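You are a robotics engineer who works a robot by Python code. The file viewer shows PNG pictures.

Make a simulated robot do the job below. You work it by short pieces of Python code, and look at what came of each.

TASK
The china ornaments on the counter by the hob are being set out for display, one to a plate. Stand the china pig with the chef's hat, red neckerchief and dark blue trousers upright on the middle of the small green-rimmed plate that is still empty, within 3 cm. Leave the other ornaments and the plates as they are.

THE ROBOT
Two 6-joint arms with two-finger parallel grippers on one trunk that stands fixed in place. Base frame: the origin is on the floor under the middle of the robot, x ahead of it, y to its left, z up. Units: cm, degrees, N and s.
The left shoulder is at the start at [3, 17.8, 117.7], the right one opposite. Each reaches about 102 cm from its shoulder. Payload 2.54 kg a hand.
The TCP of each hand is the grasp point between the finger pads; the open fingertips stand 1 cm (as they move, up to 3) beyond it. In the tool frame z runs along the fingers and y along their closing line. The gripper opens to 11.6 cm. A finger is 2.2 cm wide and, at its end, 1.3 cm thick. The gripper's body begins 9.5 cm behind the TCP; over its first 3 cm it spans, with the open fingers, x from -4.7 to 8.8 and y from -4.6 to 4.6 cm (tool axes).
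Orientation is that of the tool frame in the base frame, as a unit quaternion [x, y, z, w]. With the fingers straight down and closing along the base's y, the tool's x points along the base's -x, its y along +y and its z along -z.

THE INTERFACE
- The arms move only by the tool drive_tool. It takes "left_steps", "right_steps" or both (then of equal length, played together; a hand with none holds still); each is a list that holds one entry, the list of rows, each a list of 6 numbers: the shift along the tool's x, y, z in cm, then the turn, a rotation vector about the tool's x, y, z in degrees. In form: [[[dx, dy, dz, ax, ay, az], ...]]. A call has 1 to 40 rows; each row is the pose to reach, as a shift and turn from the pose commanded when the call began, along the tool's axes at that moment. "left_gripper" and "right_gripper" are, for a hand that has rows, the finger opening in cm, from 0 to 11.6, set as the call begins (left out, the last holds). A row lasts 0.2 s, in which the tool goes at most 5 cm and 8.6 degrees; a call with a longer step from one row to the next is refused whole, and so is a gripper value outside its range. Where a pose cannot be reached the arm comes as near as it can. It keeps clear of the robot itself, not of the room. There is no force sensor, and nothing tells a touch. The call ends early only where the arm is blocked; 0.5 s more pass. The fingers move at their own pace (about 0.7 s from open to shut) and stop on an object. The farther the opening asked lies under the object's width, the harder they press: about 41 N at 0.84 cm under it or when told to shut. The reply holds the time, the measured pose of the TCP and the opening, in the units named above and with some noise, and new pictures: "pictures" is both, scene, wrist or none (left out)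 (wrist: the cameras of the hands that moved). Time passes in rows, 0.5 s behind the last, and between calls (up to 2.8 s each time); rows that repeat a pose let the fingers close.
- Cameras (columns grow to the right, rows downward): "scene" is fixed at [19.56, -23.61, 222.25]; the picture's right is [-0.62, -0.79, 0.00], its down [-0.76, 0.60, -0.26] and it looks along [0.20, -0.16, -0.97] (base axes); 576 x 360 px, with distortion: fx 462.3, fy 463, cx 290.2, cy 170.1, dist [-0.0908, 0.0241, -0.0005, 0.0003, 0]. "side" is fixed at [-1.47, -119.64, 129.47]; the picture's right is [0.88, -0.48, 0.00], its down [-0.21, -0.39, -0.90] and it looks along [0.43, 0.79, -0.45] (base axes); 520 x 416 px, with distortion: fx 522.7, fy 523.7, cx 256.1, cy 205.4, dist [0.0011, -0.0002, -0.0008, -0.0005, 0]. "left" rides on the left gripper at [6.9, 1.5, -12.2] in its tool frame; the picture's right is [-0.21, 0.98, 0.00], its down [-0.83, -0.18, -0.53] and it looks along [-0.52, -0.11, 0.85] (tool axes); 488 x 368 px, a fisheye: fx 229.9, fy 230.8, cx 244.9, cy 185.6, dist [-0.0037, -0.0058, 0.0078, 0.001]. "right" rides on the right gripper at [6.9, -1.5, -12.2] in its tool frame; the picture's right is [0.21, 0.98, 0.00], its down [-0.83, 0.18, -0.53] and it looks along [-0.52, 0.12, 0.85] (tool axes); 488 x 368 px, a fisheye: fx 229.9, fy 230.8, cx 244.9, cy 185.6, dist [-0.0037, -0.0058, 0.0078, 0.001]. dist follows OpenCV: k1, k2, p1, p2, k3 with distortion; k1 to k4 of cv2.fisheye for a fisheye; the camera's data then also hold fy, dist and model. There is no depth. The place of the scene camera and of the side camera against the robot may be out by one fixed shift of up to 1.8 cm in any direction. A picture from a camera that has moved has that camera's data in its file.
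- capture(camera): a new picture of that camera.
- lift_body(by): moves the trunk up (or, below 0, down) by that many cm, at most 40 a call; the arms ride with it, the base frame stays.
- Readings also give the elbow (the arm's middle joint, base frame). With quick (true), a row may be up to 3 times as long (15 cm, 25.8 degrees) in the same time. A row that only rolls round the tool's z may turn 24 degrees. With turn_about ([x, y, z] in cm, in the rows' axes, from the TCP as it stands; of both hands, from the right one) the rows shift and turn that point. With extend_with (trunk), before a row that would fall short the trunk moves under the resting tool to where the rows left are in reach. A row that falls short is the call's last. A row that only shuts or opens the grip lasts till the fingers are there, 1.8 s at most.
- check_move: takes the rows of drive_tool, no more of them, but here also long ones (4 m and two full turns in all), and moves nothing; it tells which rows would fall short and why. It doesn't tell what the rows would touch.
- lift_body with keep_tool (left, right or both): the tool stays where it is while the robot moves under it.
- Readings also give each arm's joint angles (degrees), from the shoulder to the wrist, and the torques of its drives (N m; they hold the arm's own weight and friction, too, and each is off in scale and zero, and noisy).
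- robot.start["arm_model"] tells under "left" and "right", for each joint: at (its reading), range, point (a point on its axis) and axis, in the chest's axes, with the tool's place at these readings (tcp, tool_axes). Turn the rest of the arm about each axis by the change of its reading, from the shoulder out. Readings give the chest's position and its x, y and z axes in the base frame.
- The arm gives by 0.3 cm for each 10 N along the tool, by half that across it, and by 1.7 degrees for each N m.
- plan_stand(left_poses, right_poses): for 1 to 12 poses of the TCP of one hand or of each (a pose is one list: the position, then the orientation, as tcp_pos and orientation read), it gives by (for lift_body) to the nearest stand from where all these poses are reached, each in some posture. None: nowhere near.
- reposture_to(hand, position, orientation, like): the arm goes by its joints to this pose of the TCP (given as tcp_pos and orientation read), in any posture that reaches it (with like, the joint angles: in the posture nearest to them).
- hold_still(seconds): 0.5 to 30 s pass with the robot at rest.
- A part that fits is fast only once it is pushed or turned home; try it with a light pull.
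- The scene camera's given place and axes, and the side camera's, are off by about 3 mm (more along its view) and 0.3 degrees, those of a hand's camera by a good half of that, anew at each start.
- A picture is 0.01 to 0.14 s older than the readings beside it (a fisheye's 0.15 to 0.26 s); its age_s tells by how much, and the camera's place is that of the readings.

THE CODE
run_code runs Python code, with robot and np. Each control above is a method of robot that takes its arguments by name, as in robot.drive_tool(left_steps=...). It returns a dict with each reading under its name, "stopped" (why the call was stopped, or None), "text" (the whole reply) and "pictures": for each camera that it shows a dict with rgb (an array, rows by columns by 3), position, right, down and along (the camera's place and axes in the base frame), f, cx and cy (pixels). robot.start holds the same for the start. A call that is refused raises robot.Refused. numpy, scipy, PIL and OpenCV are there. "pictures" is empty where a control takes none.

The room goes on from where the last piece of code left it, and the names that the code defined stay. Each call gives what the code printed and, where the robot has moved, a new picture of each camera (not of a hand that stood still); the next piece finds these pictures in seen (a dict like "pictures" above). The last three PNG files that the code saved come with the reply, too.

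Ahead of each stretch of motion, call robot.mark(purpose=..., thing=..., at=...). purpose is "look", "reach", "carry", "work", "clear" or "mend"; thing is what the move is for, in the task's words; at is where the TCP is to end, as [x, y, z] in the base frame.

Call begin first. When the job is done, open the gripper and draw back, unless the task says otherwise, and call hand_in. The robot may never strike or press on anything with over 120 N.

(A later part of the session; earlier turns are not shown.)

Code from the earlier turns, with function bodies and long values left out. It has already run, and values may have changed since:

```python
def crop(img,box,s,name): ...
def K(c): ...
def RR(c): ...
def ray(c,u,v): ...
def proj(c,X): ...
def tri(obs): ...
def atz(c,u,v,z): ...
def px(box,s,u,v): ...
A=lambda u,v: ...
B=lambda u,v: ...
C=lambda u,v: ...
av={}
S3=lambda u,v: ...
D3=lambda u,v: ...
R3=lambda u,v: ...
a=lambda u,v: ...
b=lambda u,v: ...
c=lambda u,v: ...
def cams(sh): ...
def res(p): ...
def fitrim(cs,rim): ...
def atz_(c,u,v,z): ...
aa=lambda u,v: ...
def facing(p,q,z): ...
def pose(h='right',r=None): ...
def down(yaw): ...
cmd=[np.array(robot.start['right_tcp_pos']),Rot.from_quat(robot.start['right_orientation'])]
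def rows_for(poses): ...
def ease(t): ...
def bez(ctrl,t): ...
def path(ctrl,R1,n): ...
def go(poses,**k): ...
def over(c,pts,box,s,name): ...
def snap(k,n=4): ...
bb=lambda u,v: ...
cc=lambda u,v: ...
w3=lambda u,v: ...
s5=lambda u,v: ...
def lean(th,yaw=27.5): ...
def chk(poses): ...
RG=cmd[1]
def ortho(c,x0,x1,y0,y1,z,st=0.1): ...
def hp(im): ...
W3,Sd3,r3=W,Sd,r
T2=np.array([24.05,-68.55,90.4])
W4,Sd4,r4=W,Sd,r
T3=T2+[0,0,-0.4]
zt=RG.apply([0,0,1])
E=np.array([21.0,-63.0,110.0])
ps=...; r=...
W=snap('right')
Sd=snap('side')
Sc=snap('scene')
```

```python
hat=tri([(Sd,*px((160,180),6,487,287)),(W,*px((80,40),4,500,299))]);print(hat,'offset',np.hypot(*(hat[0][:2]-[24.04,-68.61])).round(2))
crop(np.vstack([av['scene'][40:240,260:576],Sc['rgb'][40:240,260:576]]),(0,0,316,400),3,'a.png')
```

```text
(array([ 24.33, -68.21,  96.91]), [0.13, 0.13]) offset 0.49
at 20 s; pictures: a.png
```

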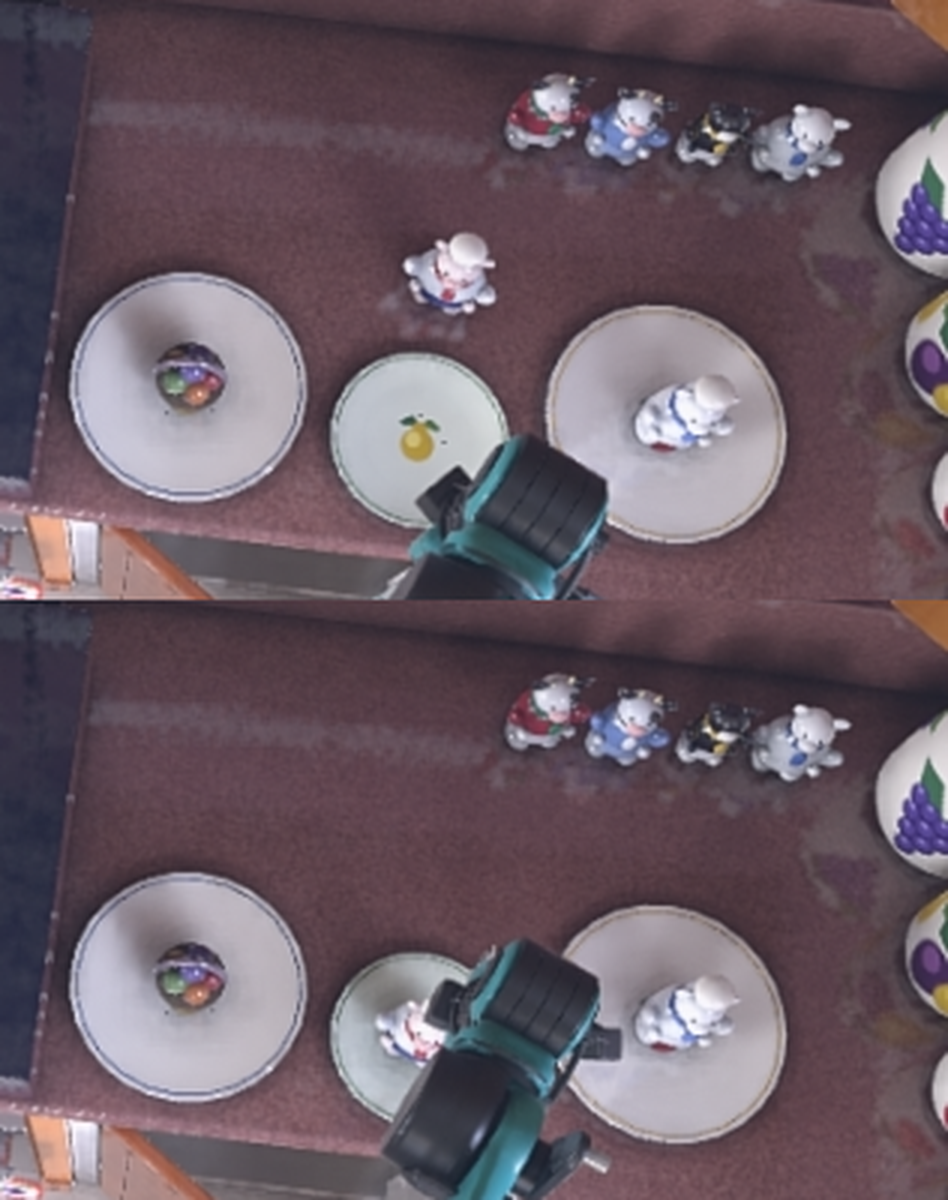

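Request:
hand_in()

```text
Handed in.
```

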